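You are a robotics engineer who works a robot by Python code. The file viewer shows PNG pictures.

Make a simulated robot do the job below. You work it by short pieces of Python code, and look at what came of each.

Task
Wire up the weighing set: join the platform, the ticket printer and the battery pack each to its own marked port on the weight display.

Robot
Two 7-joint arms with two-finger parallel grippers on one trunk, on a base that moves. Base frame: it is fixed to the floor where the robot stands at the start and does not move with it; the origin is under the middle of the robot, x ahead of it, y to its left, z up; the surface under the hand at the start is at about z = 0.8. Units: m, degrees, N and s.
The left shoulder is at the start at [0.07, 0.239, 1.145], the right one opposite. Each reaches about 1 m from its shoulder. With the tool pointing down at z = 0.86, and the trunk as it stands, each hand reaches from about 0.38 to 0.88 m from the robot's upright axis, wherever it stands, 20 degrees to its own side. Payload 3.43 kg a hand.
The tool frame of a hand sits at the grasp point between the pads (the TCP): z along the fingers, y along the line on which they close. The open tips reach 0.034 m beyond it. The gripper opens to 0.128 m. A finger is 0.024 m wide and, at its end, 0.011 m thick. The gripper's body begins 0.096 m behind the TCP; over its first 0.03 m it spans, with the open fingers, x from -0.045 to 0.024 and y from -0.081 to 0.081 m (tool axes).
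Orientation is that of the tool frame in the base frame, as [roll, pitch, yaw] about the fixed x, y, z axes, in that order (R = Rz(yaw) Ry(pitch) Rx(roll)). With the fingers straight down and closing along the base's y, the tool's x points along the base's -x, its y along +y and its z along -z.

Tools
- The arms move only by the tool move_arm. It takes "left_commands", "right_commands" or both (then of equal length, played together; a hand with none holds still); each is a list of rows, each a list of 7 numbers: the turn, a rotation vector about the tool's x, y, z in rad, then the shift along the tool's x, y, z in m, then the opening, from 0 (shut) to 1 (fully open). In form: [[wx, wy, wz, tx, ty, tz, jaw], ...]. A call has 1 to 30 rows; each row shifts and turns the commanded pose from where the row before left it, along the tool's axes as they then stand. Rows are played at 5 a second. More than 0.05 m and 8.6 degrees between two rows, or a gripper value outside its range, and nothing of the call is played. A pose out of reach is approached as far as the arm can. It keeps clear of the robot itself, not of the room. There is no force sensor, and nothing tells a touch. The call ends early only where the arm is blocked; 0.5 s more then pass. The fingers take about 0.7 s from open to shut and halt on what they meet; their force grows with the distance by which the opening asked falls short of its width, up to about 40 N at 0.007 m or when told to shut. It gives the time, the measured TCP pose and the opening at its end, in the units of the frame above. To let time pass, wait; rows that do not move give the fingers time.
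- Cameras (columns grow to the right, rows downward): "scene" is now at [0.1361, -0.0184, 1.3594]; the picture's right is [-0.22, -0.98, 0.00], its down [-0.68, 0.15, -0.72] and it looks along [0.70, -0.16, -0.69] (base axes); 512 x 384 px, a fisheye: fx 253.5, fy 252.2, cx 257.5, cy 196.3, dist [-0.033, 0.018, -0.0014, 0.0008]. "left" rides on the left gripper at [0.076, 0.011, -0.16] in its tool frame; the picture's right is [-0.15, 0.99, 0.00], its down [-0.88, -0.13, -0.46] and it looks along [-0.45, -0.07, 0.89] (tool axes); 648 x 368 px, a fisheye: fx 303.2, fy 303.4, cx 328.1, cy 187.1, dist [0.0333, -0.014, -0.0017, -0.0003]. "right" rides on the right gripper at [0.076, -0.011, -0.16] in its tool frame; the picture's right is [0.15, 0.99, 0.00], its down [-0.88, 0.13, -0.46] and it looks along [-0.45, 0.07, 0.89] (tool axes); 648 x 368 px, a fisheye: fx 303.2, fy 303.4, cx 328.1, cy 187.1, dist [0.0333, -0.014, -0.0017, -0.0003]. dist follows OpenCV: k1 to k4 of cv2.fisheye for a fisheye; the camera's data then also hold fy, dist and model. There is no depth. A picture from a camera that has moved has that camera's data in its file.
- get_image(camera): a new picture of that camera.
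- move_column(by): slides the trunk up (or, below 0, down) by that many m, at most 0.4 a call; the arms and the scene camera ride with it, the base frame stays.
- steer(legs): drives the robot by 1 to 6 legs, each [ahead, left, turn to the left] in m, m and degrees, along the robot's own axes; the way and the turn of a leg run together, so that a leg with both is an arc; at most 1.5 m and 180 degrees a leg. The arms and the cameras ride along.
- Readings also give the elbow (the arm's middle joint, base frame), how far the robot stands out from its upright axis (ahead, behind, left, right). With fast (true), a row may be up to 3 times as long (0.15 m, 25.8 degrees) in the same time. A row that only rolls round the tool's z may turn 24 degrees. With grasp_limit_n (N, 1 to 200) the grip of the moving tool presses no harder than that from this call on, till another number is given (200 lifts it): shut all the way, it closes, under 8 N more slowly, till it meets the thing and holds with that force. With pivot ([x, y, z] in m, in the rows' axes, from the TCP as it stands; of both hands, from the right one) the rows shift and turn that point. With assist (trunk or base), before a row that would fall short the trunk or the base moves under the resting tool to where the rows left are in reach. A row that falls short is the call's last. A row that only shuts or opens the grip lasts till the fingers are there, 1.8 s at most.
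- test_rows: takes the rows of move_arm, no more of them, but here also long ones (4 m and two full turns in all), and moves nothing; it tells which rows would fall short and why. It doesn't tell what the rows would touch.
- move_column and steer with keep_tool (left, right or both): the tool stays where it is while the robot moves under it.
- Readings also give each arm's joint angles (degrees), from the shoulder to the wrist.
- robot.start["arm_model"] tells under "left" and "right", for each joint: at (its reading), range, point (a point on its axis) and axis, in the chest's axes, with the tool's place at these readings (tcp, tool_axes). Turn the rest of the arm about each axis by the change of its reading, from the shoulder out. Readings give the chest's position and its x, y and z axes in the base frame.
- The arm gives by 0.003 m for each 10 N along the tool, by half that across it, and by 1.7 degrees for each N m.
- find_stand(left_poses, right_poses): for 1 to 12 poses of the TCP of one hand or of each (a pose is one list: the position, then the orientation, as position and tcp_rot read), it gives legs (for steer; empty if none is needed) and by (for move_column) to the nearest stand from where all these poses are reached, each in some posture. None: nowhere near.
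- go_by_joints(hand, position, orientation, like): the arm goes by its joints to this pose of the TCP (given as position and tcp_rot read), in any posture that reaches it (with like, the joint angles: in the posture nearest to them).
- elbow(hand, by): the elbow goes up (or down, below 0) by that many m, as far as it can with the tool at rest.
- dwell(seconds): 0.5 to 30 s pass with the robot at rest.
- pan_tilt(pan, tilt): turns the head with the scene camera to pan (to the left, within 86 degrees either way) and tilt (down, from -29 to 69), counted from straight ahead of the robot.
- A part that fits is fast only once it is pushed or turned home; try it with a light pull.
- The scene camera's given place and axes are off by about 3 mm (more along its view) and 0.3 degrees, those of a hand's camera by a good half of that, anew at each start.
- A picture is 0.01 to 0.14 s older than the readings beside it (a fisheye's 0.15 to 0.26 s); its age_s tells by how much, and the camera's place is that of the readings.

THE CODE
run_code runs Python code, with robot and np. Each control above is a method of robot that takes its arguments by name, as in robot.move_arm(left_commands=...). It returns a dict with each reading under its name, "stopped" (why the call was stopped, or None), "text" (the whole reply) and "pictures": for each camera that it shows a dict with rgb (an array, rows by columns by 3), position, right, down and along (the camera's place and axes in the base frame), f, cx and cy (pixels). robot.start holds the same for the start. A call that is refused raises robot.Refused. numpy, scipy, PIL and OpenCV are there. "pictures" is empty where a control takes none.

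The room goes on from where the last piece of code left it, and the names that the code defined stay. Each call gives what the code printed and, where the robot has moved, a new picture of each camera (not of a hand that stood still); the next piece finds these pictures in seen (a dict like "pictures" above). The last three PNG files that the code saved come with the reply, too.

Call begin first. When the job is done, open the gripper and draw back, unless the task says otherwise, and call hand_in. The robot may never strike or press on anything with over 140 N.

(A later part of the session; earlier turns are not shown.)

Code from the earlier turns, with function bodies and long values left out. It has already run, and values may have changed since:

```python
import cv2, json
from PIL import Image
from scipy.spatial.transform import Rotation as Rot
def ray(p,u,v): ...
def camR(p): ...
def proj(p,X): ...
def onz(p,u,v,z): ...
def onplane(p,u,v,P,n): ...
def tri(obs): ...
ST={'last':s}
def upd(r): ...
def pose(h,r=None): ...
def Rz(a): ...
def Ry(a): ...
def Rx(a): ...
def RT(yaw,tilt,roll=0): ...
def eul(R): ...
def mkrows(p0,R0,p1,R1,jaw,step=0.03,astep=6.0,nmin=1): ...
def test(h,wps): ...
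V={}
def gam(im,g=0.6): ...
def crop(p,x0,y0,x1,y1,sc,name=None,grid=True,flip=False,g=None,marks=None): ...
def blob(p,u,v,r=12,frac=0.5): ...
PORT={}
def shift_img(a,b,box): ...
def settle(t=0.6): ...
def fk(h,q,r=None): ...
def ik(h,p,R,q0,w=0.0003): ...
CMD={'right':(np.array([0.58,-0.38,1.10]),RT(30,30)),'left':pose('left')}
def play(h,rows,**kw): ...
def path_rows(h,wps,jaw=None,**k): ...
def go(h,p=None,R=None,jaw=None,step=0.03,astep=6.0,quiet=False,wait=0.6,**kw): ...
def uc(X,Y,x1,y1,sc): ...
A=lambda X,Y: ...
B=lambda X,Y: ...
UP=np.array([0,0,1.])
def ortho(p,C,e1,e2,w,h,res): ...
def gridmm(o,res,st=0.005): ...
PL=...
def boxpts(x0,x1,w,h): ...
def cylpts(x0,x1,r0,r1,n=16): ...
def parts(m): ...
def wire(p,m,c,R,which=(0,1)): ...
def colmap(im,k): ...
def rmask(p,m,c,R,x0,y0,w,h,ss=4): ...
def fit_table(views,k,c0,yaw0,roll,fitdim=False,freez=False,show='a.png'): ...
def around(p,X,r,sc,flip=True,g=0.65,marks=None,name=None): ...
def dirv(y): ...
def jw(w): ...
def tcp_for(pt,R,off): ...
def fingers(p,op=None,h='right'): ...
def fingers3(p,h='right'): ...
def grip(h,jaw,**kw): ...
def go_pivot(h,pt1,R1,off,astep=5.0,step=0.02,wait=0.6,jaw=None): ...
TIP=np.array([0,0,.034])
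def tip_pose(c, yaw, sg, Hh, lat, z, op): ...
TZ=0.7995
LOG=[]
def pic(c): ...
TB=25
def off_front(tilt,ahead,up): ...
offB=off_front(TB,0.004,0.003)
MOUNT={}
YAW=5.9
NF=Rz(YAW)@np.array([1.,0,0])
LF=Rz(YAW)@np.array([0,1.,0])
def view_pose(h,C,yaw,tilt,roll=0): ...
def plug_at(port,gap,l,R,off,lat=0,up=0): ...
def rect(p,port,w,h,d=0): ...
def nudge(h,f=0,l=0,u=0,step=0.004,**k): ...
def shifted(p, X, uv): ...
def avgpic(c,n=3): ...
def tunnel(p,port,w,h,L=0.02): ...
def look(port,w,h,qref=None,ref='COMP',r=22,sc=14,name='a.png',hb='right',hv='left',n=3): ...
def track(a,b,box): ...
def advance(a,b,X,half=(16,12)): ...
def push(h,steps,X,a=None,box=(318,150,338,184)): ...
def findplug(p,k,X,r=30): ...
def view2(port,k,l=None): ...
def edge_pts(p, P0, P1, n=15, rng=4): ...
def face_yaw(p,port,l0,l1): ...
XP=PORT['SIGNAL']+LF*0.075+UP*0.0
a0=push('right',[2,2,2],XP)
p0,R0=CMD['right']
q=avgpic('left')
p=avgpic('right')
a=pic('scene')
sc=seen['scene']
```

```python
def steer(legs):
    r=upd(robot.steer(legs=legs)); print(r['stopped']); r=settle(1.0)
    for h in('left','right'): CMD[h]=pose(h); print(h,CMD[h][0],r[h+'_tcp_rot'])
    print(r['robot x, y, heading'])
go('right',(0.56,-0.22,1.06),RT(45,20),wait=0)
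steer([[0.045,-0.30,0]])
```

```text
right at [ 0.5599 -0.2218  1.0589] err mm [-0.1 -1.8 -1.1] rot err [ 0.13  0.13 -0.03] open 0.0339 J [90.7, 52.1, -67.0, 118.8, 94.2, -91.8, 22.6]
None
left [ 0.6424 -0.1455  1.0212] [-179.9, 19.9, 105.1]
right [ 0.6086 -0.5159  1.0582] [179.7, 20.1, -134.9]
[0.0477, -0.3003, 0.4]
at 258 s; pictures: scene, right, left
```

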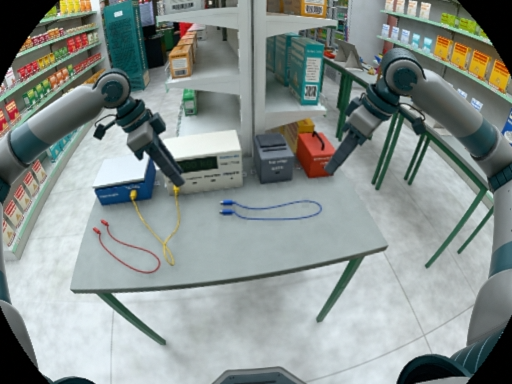

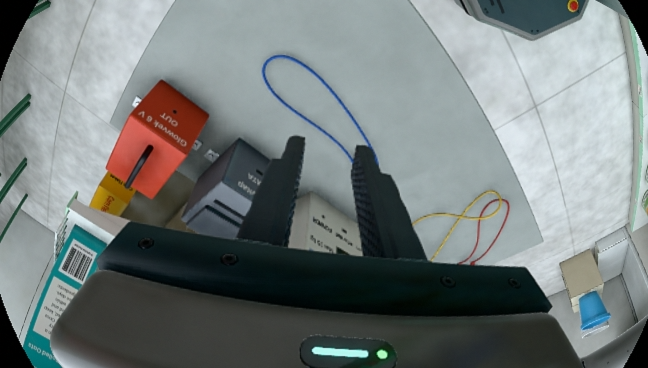

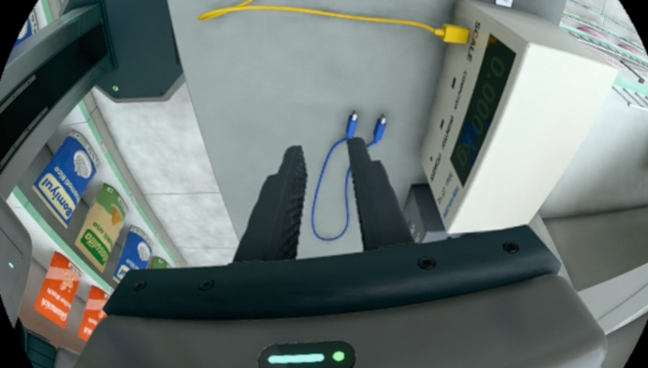

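```python
go('left',(0.62,-0.08,1.02),RT(-85,15),wait=0,quiet=True)
go('right',(0.70,-0.50,0.97),RT(YAW,30),jaw=1.0,wait=0,quiet=True)
W={}
for n,pp,R in [('a',(0.77,-0.55,0.90),RT(YAW,35)),('b',(0.76,-0.41,0.885),RT(YAW,35)),('c',(0.745,-0.33,0.885),RT(YAW,25)),('d',(0.735,-0.245,0.875),RT(YAW,22))]:
    go('right',pp,R,wait=0.8); W[n]=avgpic('right',2)
def visible(p,X):
    u,v=proj(p,X); 
    if not(20<u<628 and 20<v<215): return False
    g=p['rgb'][int(v),int(u)]
    return not((120<u<250 and v>115 and u>240-(v-115)*1.4) or (405<u<530 and v>140 and u<450+(v-140)*1.1))
NP={}
for k in('COMP','PRINTER','POWER','DATA','OUT'):
    oo=[]
    for n,p in W.items():
        if visible(p,PORT[k]):
            uv=proj(p,PORT[k]); b=blob(p,*uv); b=blob(p,*b); oo.append((p,*b)); print(k,n,np.round(uv,1),np.round(np.array(b)-uv,1))
    if len(oo)>1: NP[k]=tri(oo); print('   ',k,NP[k],np.round((NP[k][0]-PORT[k])*1000,1))
B1=fit_table([W['d'],W['c']],'b',(0.741,-0.244),88,90)
B2=fit_table([W['d'],W['c']],'b',(0.702,-0.241),88,90,show='b.png')
```

```text
right at [ 0.7705 -0.5496  0.9024] err mm [0.5 0.4 2.4] rot err [-0.09  0.09  0.04] open 0.1281 J [75.9, 47.4, -77.1, 106.4, 53.3, -73.6, 54.8]
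right at [ 0.7594 -0.4104  0.8857] err mm [-0.6 -0.4  0.7] rot err [-0.17  0.08  0.09] open 0.1281 J [75.1, 31.8, -78.9, 105.7, 46.4, -82.2, 66.9]
right at [ 0.7442 -0.3301  0.8842] err mm [-0.8 -0.1 -0.8] rot err [-0.35 -0.14 -0.07] open 0.1281 J [77.1, 20.3, -78.5, 96.9, 55.2, -88.8, 67.5]
right at [ 0.7357 -0.2464  0.873 ] err mm [ 0.7 -1.4 -2. ] rot err [-0.11  0.19 -0.04] open 0.1281 J [77.3, 9.4, -79.4, 88.0, 56.2, -90.3, 69.5]
COMP a [609.3 208.3] [-0.7  0.8]
COMP b [550.9 209.3] [-0.6 -0.2]
    COMP (array([ 0.8047, -0.1522,  0.8437]), [0.0006, 0.0006]) [ 1.6  0.9 -0.3]
PRINTER a [585.4 203.8] [-0.5  0.8]
POWER a [556.1 198.4] [-0.6  0.9]
POWER c [374.9 205.8] [ 1.6 -0.7]
POWER d [275.5 208.6] [ 2.4 -1.2]
    POWER (array([ 0.8169, -0.2706,  0.8425]), [0.0016, 0.0006, 0.001]) [ 1.5  1.9 -1.5]
DATA b [301.5 173.2] [0.3 0.3]
DATA d [123.1 185.3] [ 1.1 -0.7]
    DATA (array([ 0.8321, -0.4201,  0.8428]), [0.0006, 0.0006]) [ 0.7  0.4 -0.8]
OUT a [277.2 155.6] [-1.3  0.8]
OUT b [131.5 151.2] [0.8 0.5]
OUT c [ 72.6 162.7] [ 1.3 -0.1]
OUT d [ 22.8 166.8] [0.7 0. ]
    OUT (array([ 0.8497, -0.5837,  0.8428]), [0.0008, 0.0005, 0.0008, 0.0006]) [ 2.3 -0.8 -1.2]
b front centre [ 0.7411 -0.2416  0.8073] yaw 86.1 cost 116.3 
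b front centre [ 0.7014 -0.2401  0.8073] yaw 85.7 cost 144.3
at 270 s; pictures: scene, right, left, a.png, b.png
```

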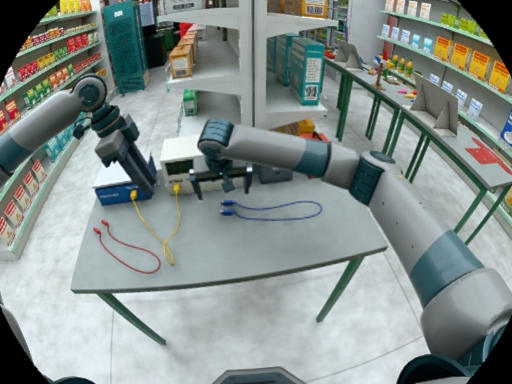

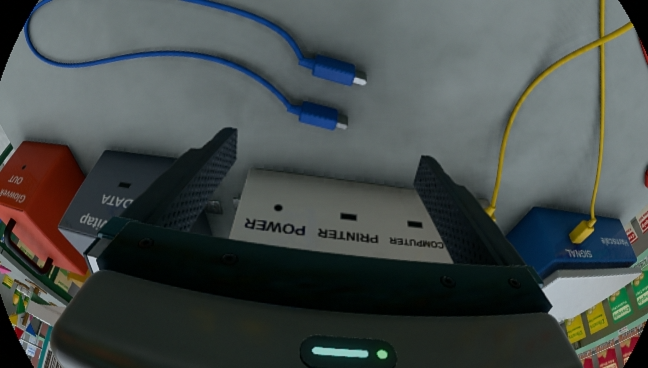

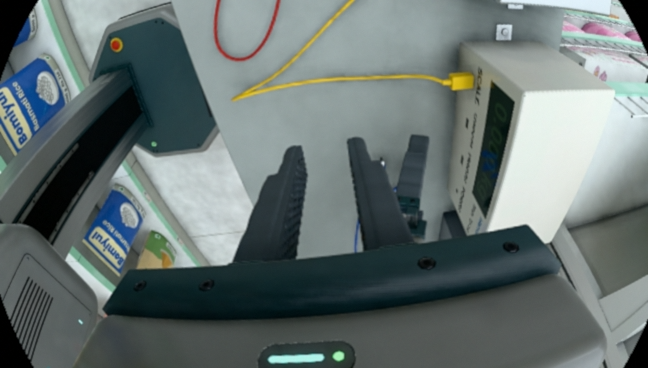

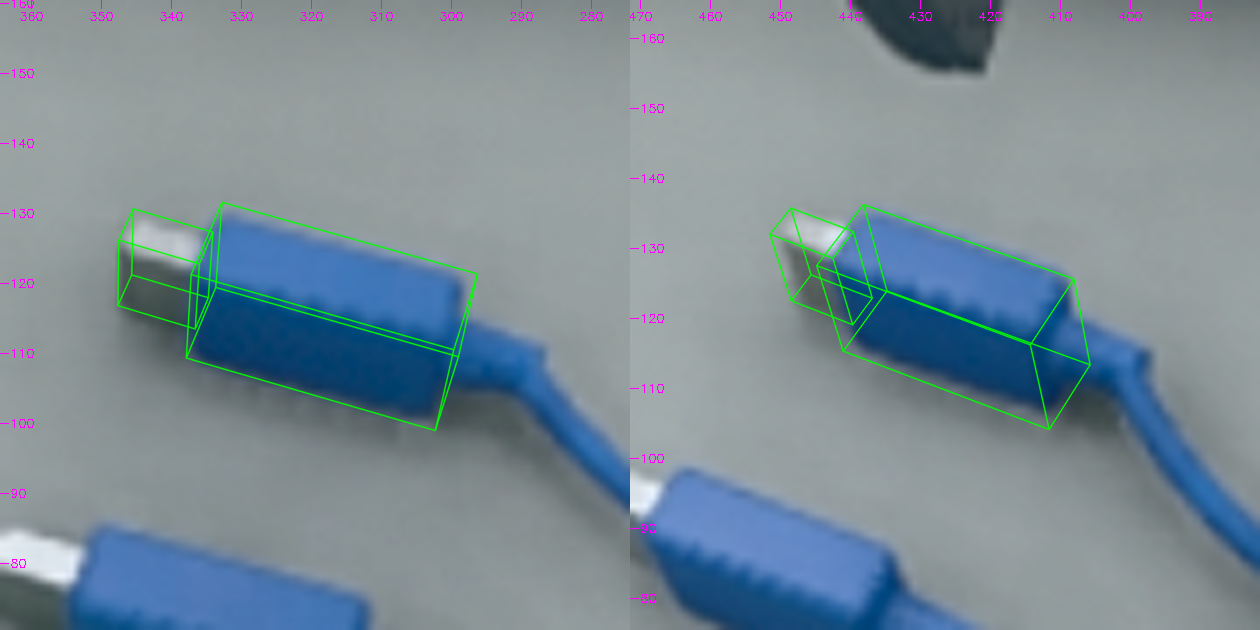

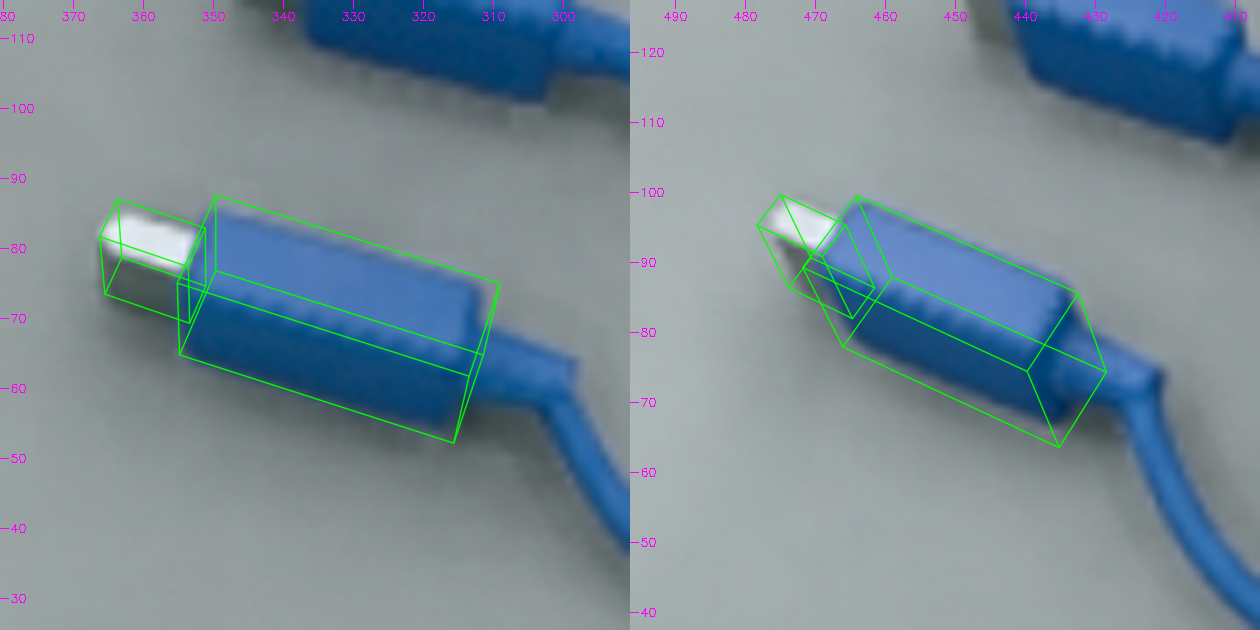

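```python
PL['b'].update(L=.0272,W=.0152,H=.0095,l=.0095)
go('right',(0.70,-0.30,0.97),RT(20,25),jaw=jw(.035),wait=0,quiet=True)
go('right',(0.64,-0.47,1.02),RT(70,25),wait=0,quiet=True)
psi=86; F=np.array([0.7411,-0.2420,TZ+.0075])
RA=RT(psi-180,0,12); tipA=F+0.0137*dirv(psi)+[.001,0,0]; tipA[2]=TZ+.0055
pA=tcp_for(tipA,RA,TIP)
HO=np.array([0.69,-0.29,0.93]); ps=75
offA=np.array([-.0137,0,.0315])
test('left',[(pA+[-.02,0,.08],RA),(pA,RA),(pA+[-.03,0,.12],RA),(tcp_for(HO,RT(ps-180,0,90),offA),RT(ps-180,0,90))])
go('left',pA+[-.03,0.02,.10],RA,jaw=jw(.021),wait=0,quiet=True)
go('left',pA-RA[:,2]*.022,RA,step=0.015)
p=pic('left')
Bl=fit_table([p],'b',F,86,90,show=None)
around(p,F,60,8,marks=wire(p,PL['b'],Bl[0],Rz(Bl[1])@Rx(90))+fingers(p,h='left'),name='a.png',g=.9);
```

```text
every row is in reach
left at [ 0.7332 -0.2291  0.8605] err mm [ 1.8 -1.6  0.7] rot err [-0.01 -0.1  -0.  ] open 0.0207 J [88.8, 22.0, -95.6, 90.4, 77.6, -78.8, -24.2]
b front centre [ 0.742  -0.2422  0.8071] yaw 86.1 cost 38.0
at 278 s; pictures: scene, right, left, a.png
```

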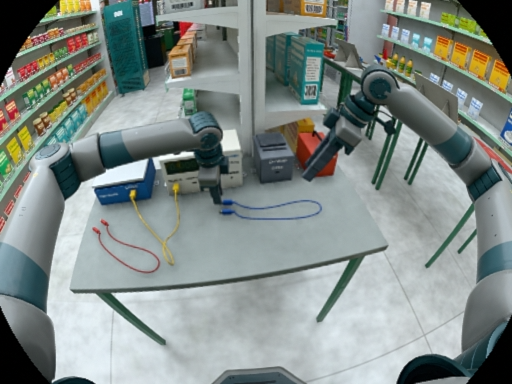

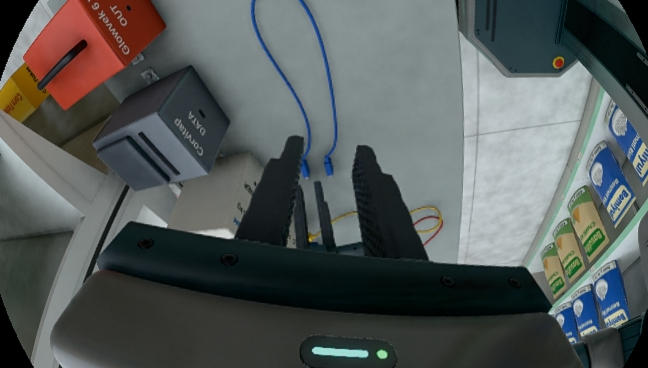

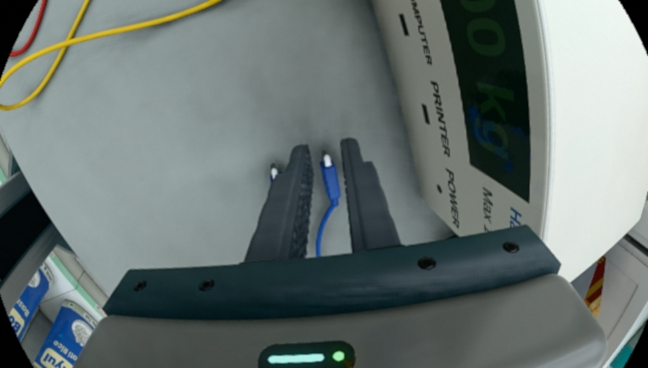

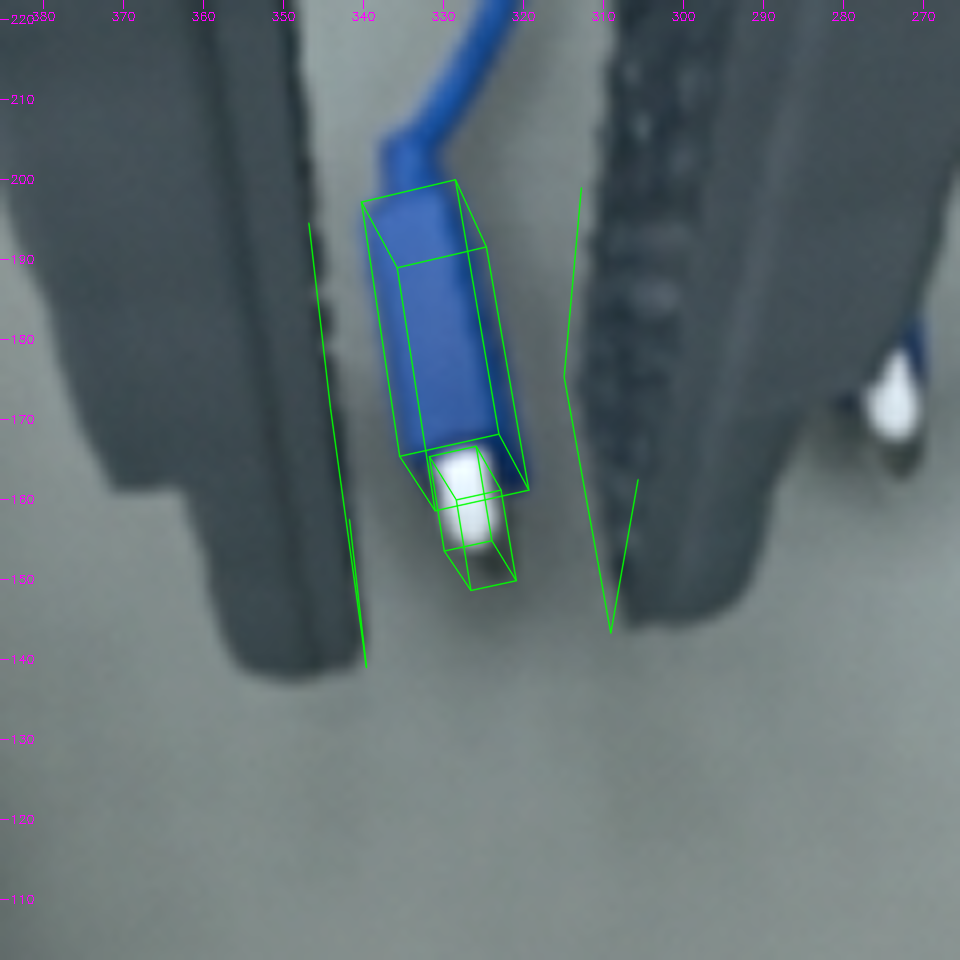

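```python
def remount(h):
    T=[(t[1].T@(c-t[0]),t[1].T@Rc) for n,t,cm,c,Rc in LOG if n==h]
    U=np.unique(np.round([a for a,b in T],3),axis=0)
    MOUNT[h]=(U.mean(0),Rot.from_matrix([b for a,b in T]).mean().as_matrix()); print(h,len(U),MOUNT[h][0])
remount('left');remount('right')
CAL={'left':np.array([0,.0012,0]),'right':np.zeros(3)}
def tied(p,h):
    t,R=p['tcp']; q=dict(p); q['position']=t+R@(MOUNT[h][0]+CAL[h]); M=R@MOUNT[h][1]; q['right'],q['down'],q['along']=M.T; return q
pA=pA+[0,.001,0]
go('left',pA,RA,step=0.006)
p=tied(pic('left'),'left')
Bl=fit_table([p],'b',F,86,90,show=None); t,R=p['tcp']; print('in tool',R.T@(Bl[0]-t))
around(p,F,50,8,marks=wire(p,PL['b'],Bl[0],Rz(Bl[1])@Rx(90))+fingers(p,h='left'),name='a.png',g=.9);
```

```text
left 11 [ 0.0755  0.0117 -0.1596]
right 26 [ 0.0755 -0.0113 -0.1598]
left at [ 0.7373 -0.2285  0.8399] err mm [ 1.3 -1.7  1.6] rot err [-0.01 -0.1  -0.  ] open 0.0207 J [87.0, 21.6, -96.1, 88.7, 76.2, -77.4, -25.0]
b front centre [ 0.7418 -0.2431  0.8071] yaw 86.5 cost 45.6 
in tool [-0.0143 -0.0015  0.0332]
at 280 s; pictures: scene, left, a.png
```

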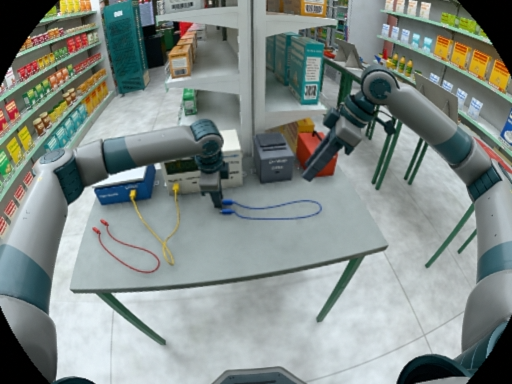

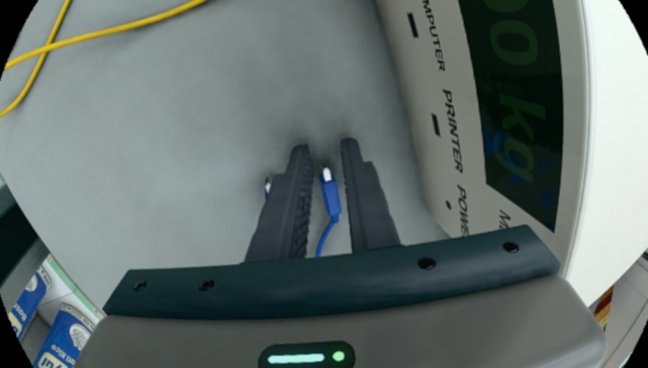

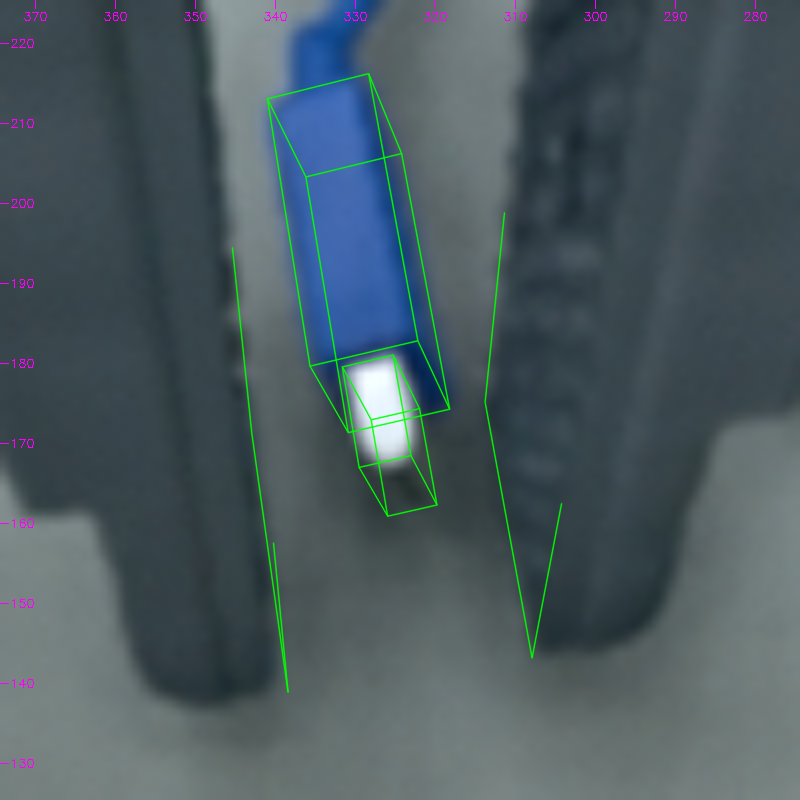

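```python
go('left',pA+[-.001,-.0005,-.001],RA)
w=grip('left',0,grasp_limit_n=20)
assert 0.002<w<0.007
go('left',CMD['left'][0]+[-.005,0,.03],step=0.01,wait=0,quiet=True)
go('left',pA+[-.05,-.03,.12],step=0.025,wait=0,quiet=True)
offA=np.array([-.014,0,.0325])
go_pivot('left',HO,RT(ps-180,0,90),offA,astep=6)
print(ST['last']['left_elbow'])
RB=RT(ps,TB); RP=Rz(ps)
Fp=HO.copy(); pB=tcp_for(Fp,RB,offB)
go('right',pB-RB[:,2]*0.08,RB,jaw=jw(0.035),wait=0,quiet=True)
h1=None
go('right',pB-RB[:,2]*0.025)
p=tied(pic('right'),'right'); around(p,HO,45,9,marks=wire(p,PL['b'],Fp,RP)+fingers(p),name='a.png');
```

```text
left at [ 0.7367 -0.2294  0.839 ] err mm [ 1.7 -2.1  1.7] rot err [-0.01 -0.1  -0.  ] open 0.0207 J [87.0, 21.6, -96.2, 88.9, 76.1, -77.3, -24.8]
left opening 0.0038
left pivot at [ 0.691  -0.2894  0.9299] err mm [ 1.   0.6 -0.1] rot err [ 0.17  0.26 -0.1 ] open 0.0038 J [77.9, 26.3, -115.7, 127.2, -27.7, -92.3, 16.9]
[0.5001, 0.1069, 1.0459]
right at [ 0.6806 -0.3289  0.9742] err mm [ 0.9 -0.4 -1.2] rot err [-0.12  0.31 -0.17] open 0.0348 J [80.9, 28.7, -69.1, 100.2, 86.9, -82.7, -5.1]
at 294 s; pictures: scene, right, left, a.png
```

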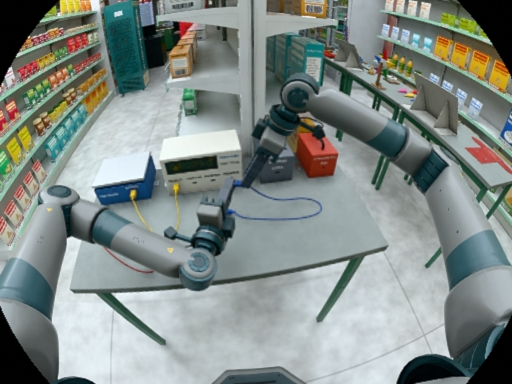

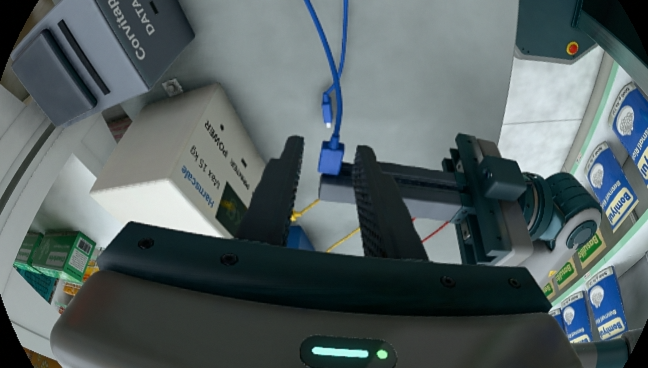

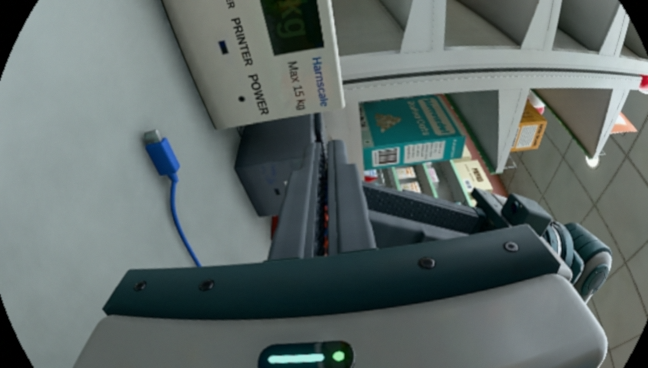

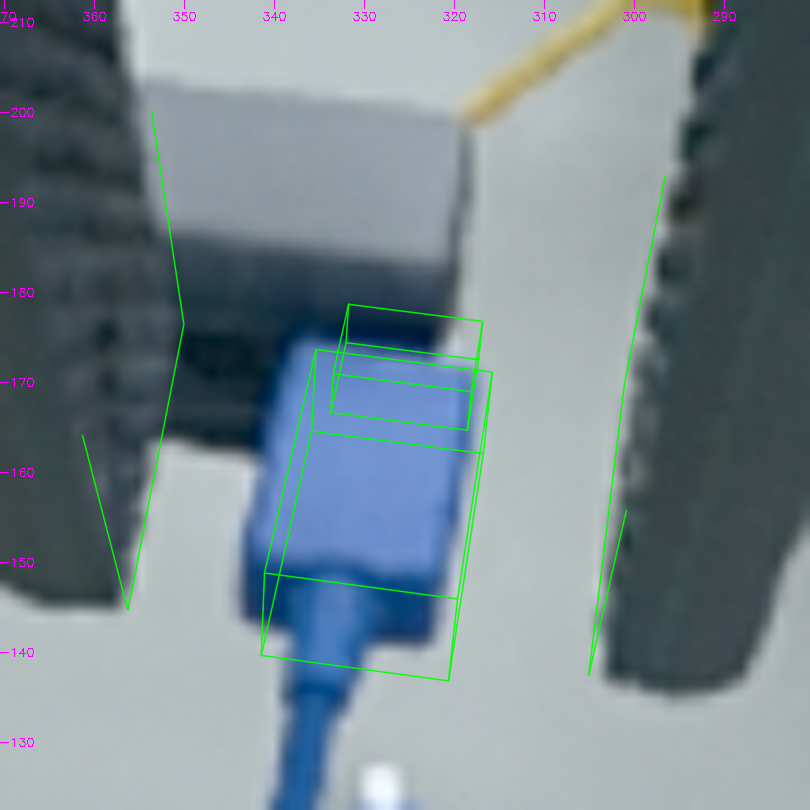

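```python
pB=pB+Rz(ps)@np.array([.001,.0015,.0007])
go('right',pB,step=0.008)
w=grip('right',0,grasp_limit_n=200)
assert 0.012<w<0.018
grip('left',jw(0.03))
pl,Rl=CMD['left']
go('left',pl-Rl[:,2]*0.06+Rz(ps)@np.array([.008,0,0]),step=0.015,wait=0,quiet=True)
pv,Rv=view_pose('left',PORT['PRINTER']+0.285*dirv(131)+[0,0,.04],-53,66)
test('left',[((0.62,-0.15,0.97),RT(-45,70,45)),(pv+[-.05,.05,.04],Rv),(pv,Rv)])
go('left',(0.62,-0.15,0.97),RT(-45,70,45),jaw=jw(0.06),wait=0)
go('left',pv+[-.05,.05,.04],Rv,wait=0)
RI=RT(YAW,TB+1)
go_pivot('right',PORT['PRINTER']-NF*0.07+UP*0.05,RI,offB,wait=0)
go('right',plug_at('PRINTER',.02,.0095,RI,offB,up=-.0005),RI,step=0.015)
go('left',pv,Rv,step=0.015)
p,q=view2('PRINTER','b')
def side(q,port,name='b.png'):
    o=gridmm(gam(ortho(q,PORT[port]-NF*.035,-NF,-UP,0.09,0.03,0.00006),.8),0.00006,0.002)
    cv2.line(o,(0,o.shape[0]//2),(o.shape[1],o.shape[0]//2),(0,255,0),1)
    Image.fromarray(o).save(name)
b=blob(q,*proj(q,PORT['PRINTER']),r=8); print(b,proj(q,PORT['PRINTER'])); QREF=shifted(q,PORT['PRINTER'],b); side(QREF,'PRINTER')
```

```text
right at [ 0.6817 -0.3181  0.9528] err mm [ 0.5 -1.2 -0.6] rot err [-0.12  0.31 -0.17] open 0.0348 J [79.3, 27.6, -70.0, 99.9, 84.9, -81.4, -4.8]
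right opening 0.0157
left opening 0.0295
every row is in reach
left at [ 0.6209 -0.151   0.9695] err mm [ 0.9 -1.  -0.5] rot err [-0.15  0.06  0.05] open 0.0607 J [81.3, 58.4, -105.8, 141.1, -12.0, -53.3, 46.4]
left at [ 0.6712 -0.0957  0.9275] err mm [ 1.7 -0.  -0.4] rot err [-0.2   0.1   0.14] open 0.0607 J [97.1, 63.0, -120.1, 117.6, 27.0, -2.5, 55.4]
right pivot at [ 0.7403 -0.2206  0.8943] err mm [ 0.4 -0.6  0.3] rot err [-0.18 -0.02  0.11] open 0.0157 J [77.4, 7.5, -76.3, 94.1, 52.4, -96.3, 73.8]
right at [ 0.7506 -0.2191  0.8658] err mm [-0.1 -0.3  0.1] rot err [-0.2   0.18  0.21] open 0.0157 J [75.0, 6.0, -78.8, 84.6, 49.6, -88.7, 68.8]
left at [ 0.7206 -0.1465  0.8868] err mm [ 1.1 -0.8 -1.1] rot err [-0.2   0.1   0.04] open 0.0607 J [84.8, 53.6, -109.3, 108.6, 25.3, -4.9, 55.4]
(np.float64(360.5243417700017), np.float64(125.28897570918974)) [362.3    123.6792]
at 314 s; pictures: scene, right, left, a.png, b.png
```

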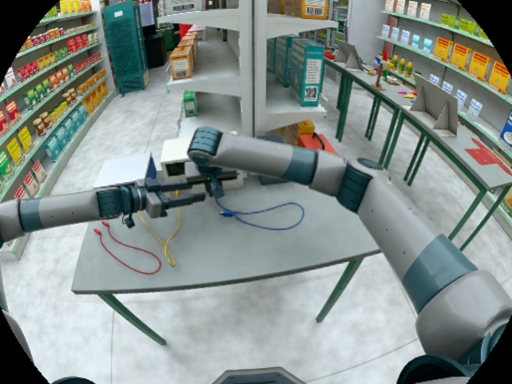

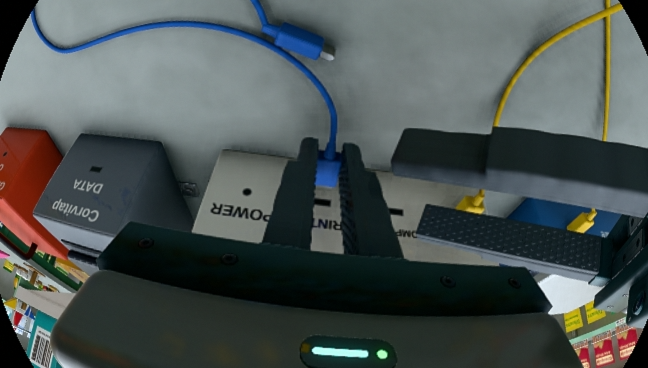

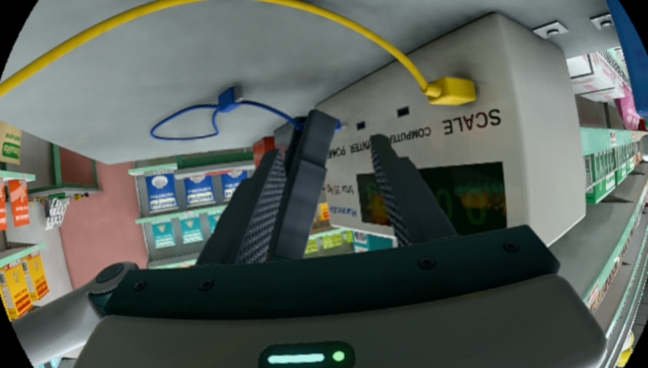

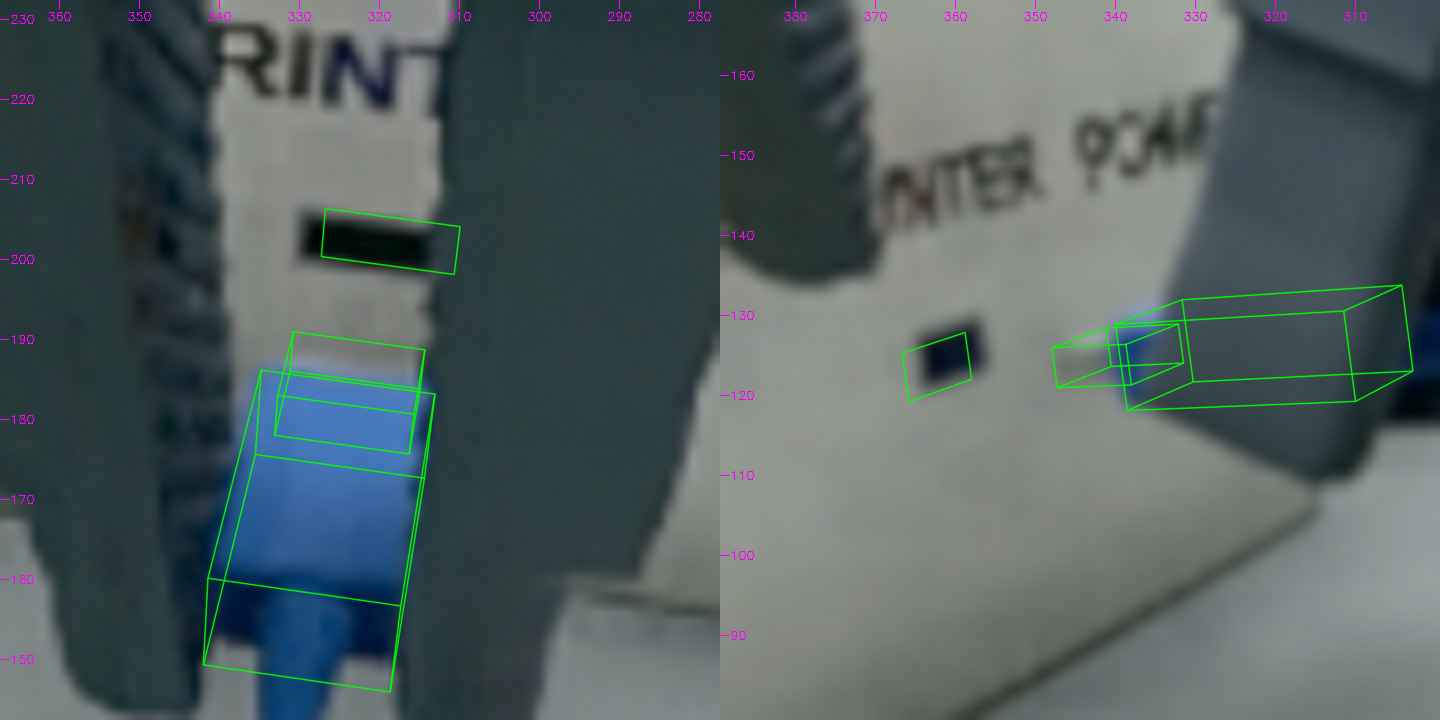

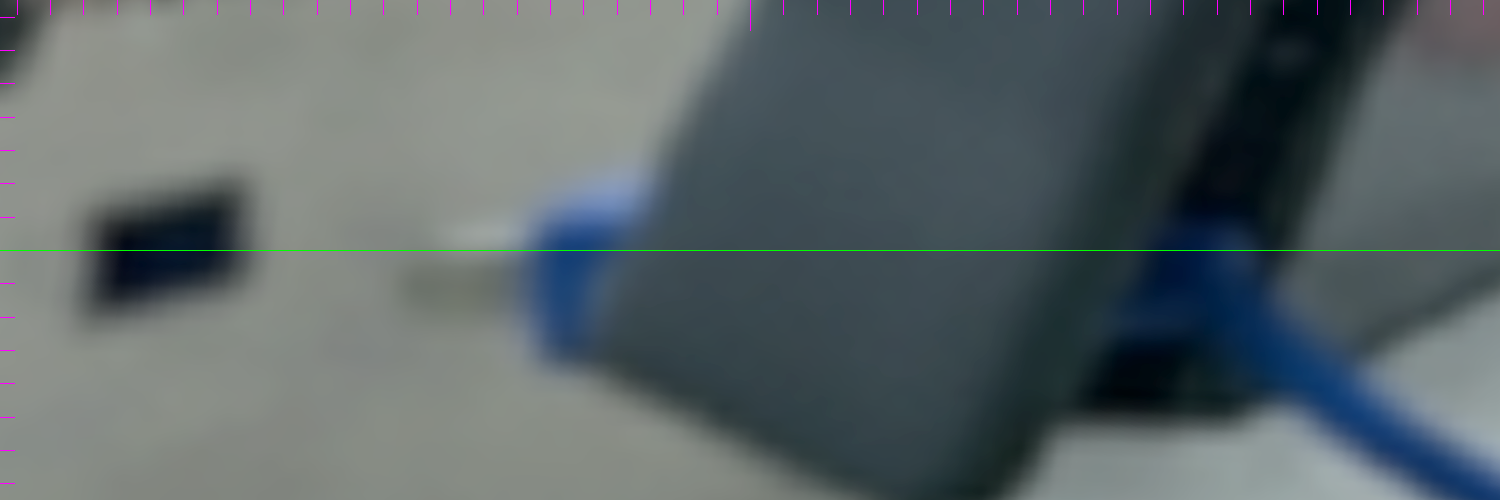

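```python
nudge('right',16.5,1.9,1.1)
look('PRINTER',.012,.0045,QREF,ref='POWER');
```

```text
right at [ 0.7677 -0.2155  0.8684] err mm [ 0.7 -0.3  1.6] rot err [-0.19  0.08  0.21] open 0.0157 J [75.5, 4.8, -78.4, 80.8, 49.8, -87.3, 66.5]
at 315 s; pictures: scene, right, a.png
```

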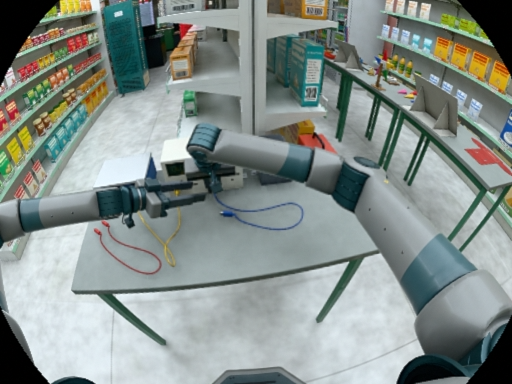

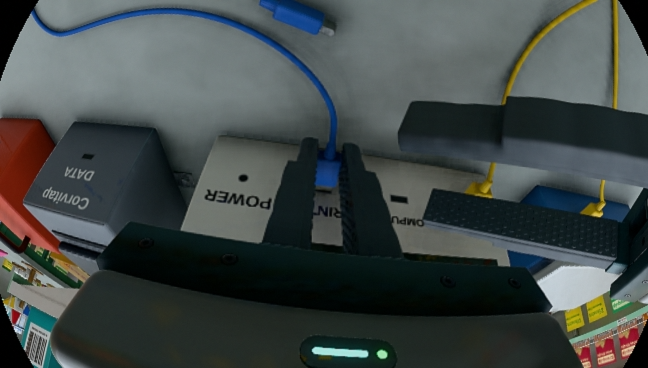

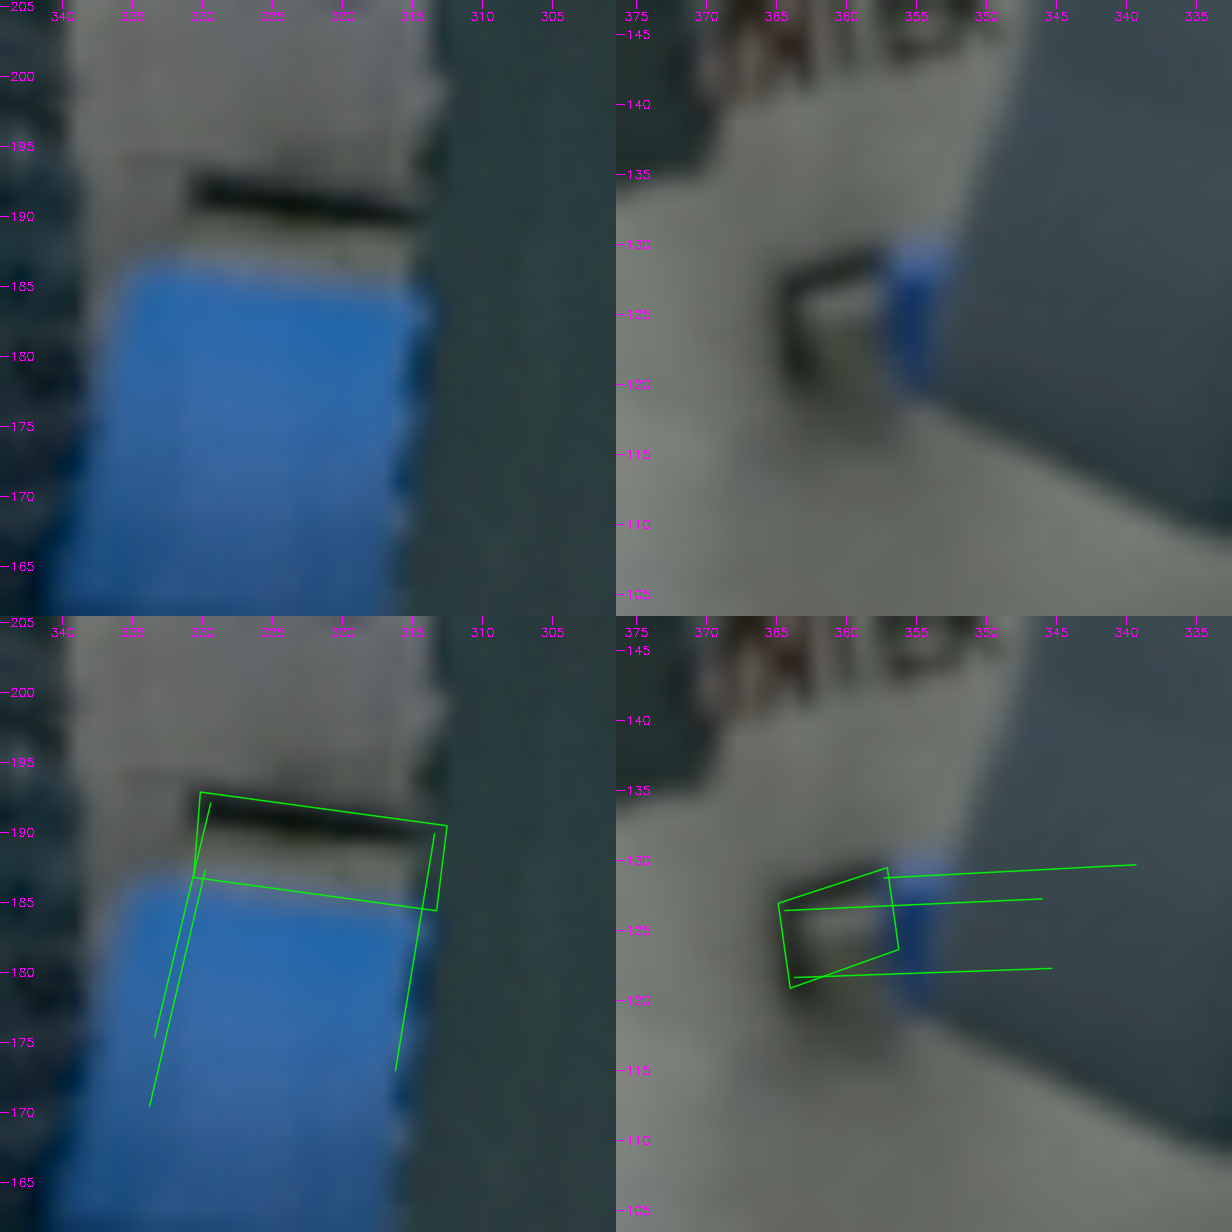

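```python
nudge('right',0,0,1.3)
look('PRINTER',.012,.0045,QREF,ref='POWER');
```

```text
right at [ 0.7675 -0.2156  0.8672] err mm [ 0.5 -0.4 -0.9] rot err [-0.23  0.48  0.31] open 0.0157 J [75.6, 4.7, -78.3, 80.4, 50.2, -87.4, 66.2]
at 316 s; pictures: scene, a.png
```

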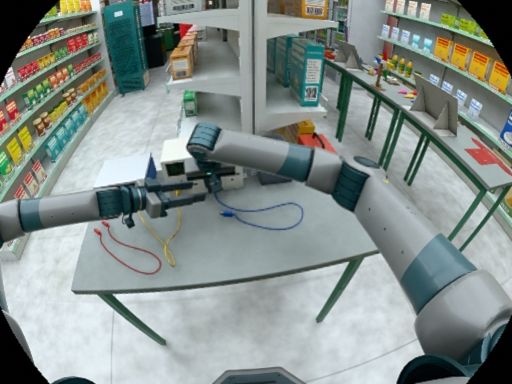

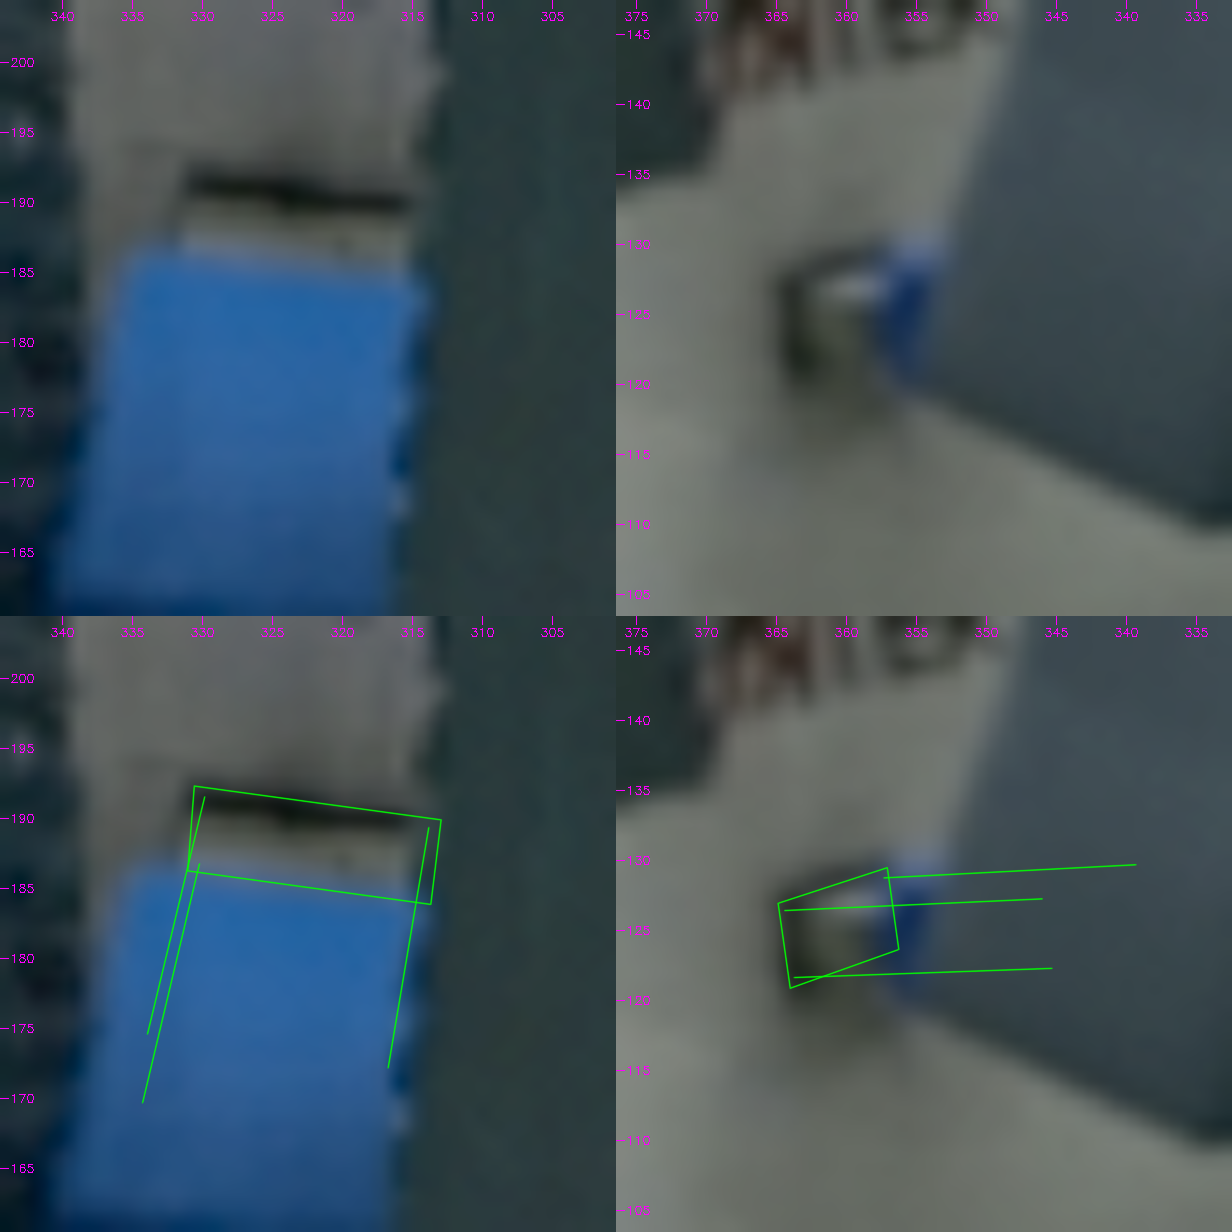

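```python
nudge('right',0.5,0.2,0.7)
XP=PORT['POWER']+UP*0.008
a0=push('right',[1.5,1.5,1.5],XP)
look('PRINTER',.012,.0045,QREF,ref='POWER');
```

```text
right at [ 0.7689 -0.2152  0.8683] err mm [ 1.5 -0.2 -0.5] rot err [-0.34  0.67  0.27] open 0.0157 J [75.6, 4.7, -78.2, 80.1, 50.4, -87.4, 66.0]
cmd 1.5 seen fwd,lat [0.53 0.23] lag [-0.7 -0.2 -0.7] rot [-0.4  0.7  0.1] slip px [-0.09 -0.01] 0.0157
cmd 3.0 seen fwd,lat [1.41 0.14] lag [-1.  -0.  -0.3] rot [-0.4  0.9  0.1] slip px [-0.12 -0.02] 0.0157
cmd 4.5 seen fwd,lat [ 2.37 -0.09] lag [-2.  -1.5 -1.3] rot [-0.3  1.1  0.2] slip px [-0.26 -0.04] 0.0157
at 321 s; pictures: scene, right, a.png
```

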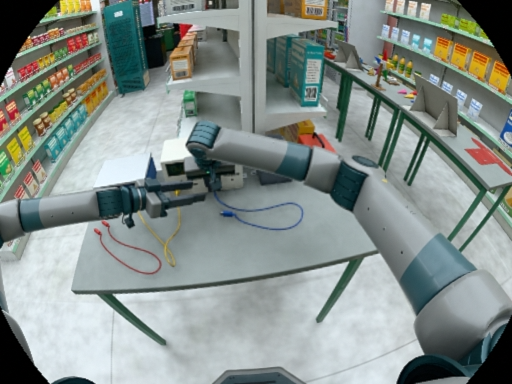

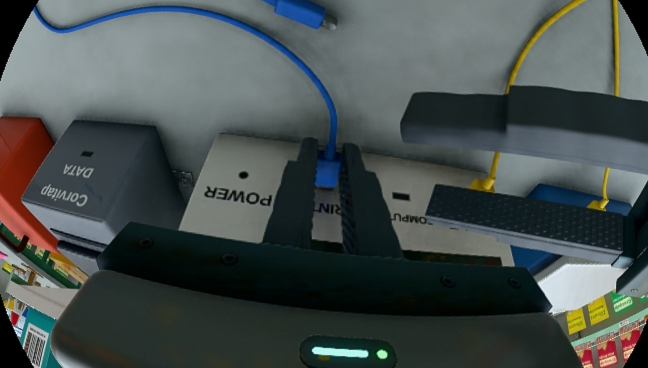

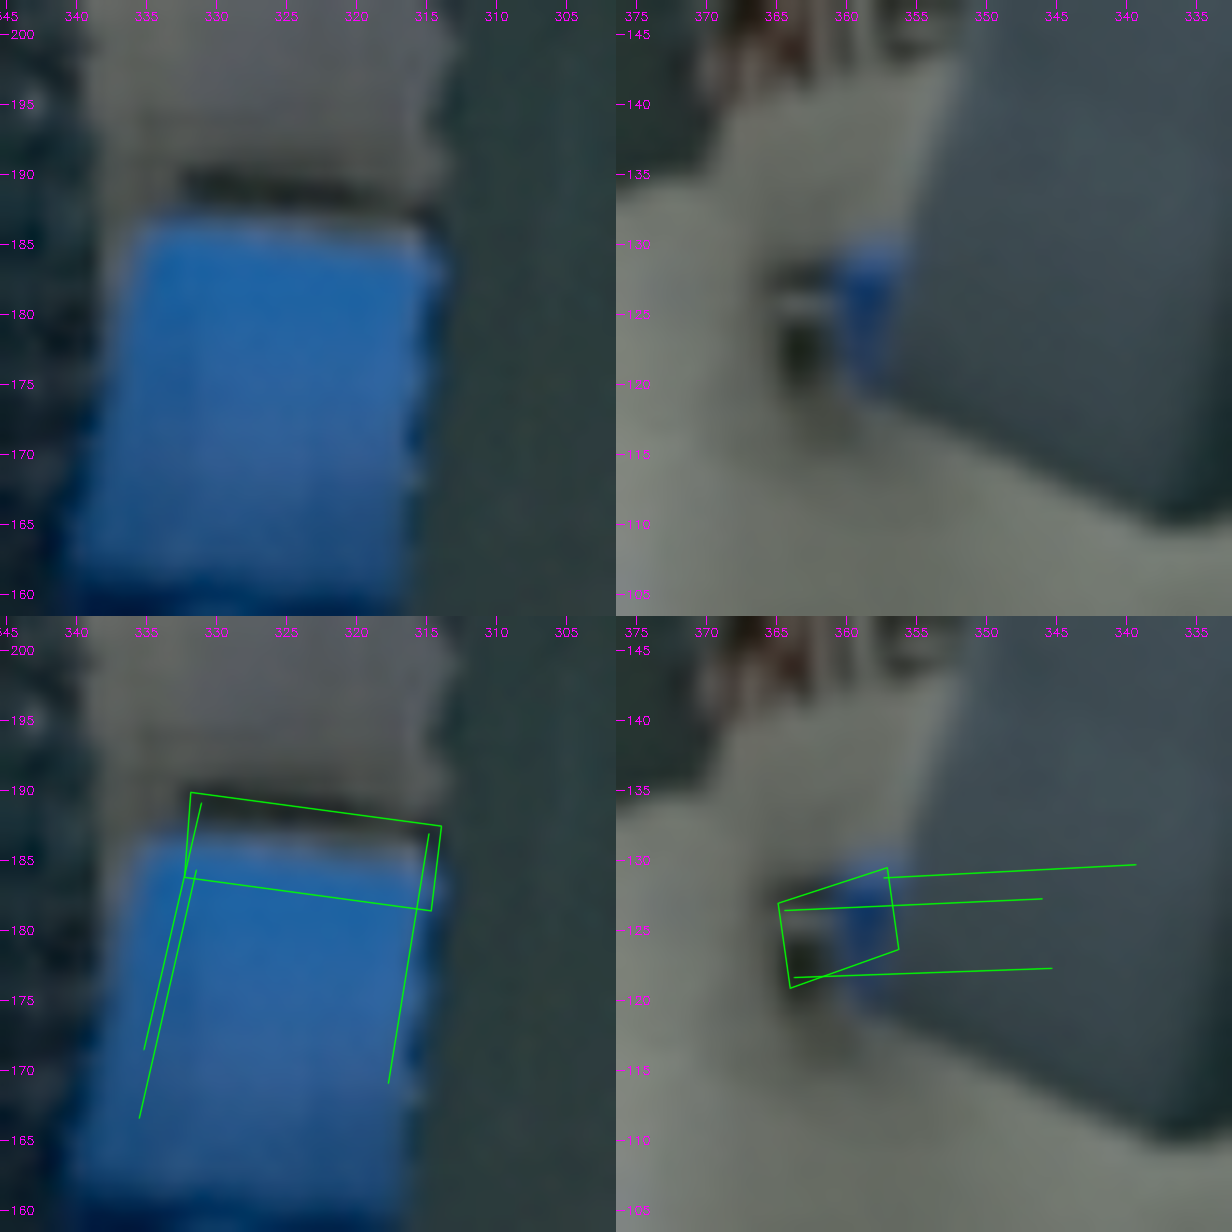

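```python
def push2(h,steps,X,a,qa,qbox,port,hv='left',box=(318,150,338,184)):
    J=np.array([proj(qa,PORT[port]-NF*.015+e*1e-3)-proj(qa,PORT[port]-NF*.015) for e in(NF,UP)]).T; tot=0
    for f in steps:
        f=(f,0,0) if np.isscalar(f) else f
        st=nudge(h,*f,step=0.001,quiet=True); tot+=f[0]; b=avgpic(h,2); qb=avgpic(hv,2); t,R=pose(h)
        print('cmd',tot,'own fwd,lat',np.round(advance(a,b,X),2),'side fwd,up',np.round(np.linalg.solve(J,track(qa,qb,qbox)),2),'lag',np.round(np.array([NF,LF,UP])@(t-CMD[h][0])*1000,1),'rot',np.round(np.degrees(Rot.from_matrix(R@CMD[h][1].T).as_rotvec()),1),'slip',np.round(track(a,b,box),2))
        if st: break
a0=avgpic('right'); q0=avgpic('left'); QB=(328,104,352,118)
push2('right',[(0,0,.8),1.5,1.5,1.5,1.5],XP,a0,q0,QB,'PRINTER')
look('PRINTER',.012,.0045,QREF,ref='POWER',sc=10);
```

```text
cmd 0 own fwd,lat [0.1 0. ] side fwd,up [-0.05  0.18] lag [-1.9 -1.5 -1.9] rot [-0.5  1.1  0. ] slip [ 0.1  -0.03]
cmd 1.5 own fwd,lat [0.52 0.04] side fwd,up [0.34 0.2 ] lag [-3.9 -1.5 -1.8] rot [-0.5  1.2  0. ] slip [0.08 0.05]
cmd 3.0 own fwd,lat [1.17 0.05] side fwd,up [ 1.5  -0.02] lag [-2.9 -0.6 -0.9] rot [-0.4  1.2  0.1] slip [0.15 0.24]
cmd 4.5 own fwd,lat [3.97 0.  ] side fwd,up [4.37 0.14] lag [-1.9 -0.3 -1.2] rot [-0.5  1.1  0. ] slip [0.01 0.05]
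cmd 6.0 own fwd,lat [5.04 0.  ] side fwd,up [5.14 0.3 ] lag [-3.7 -0.8 -1.5] rot [-0.3  1.2  0.1] slip [0.06 0.15]
at 327 s; pictures: scene, right, a.png
```

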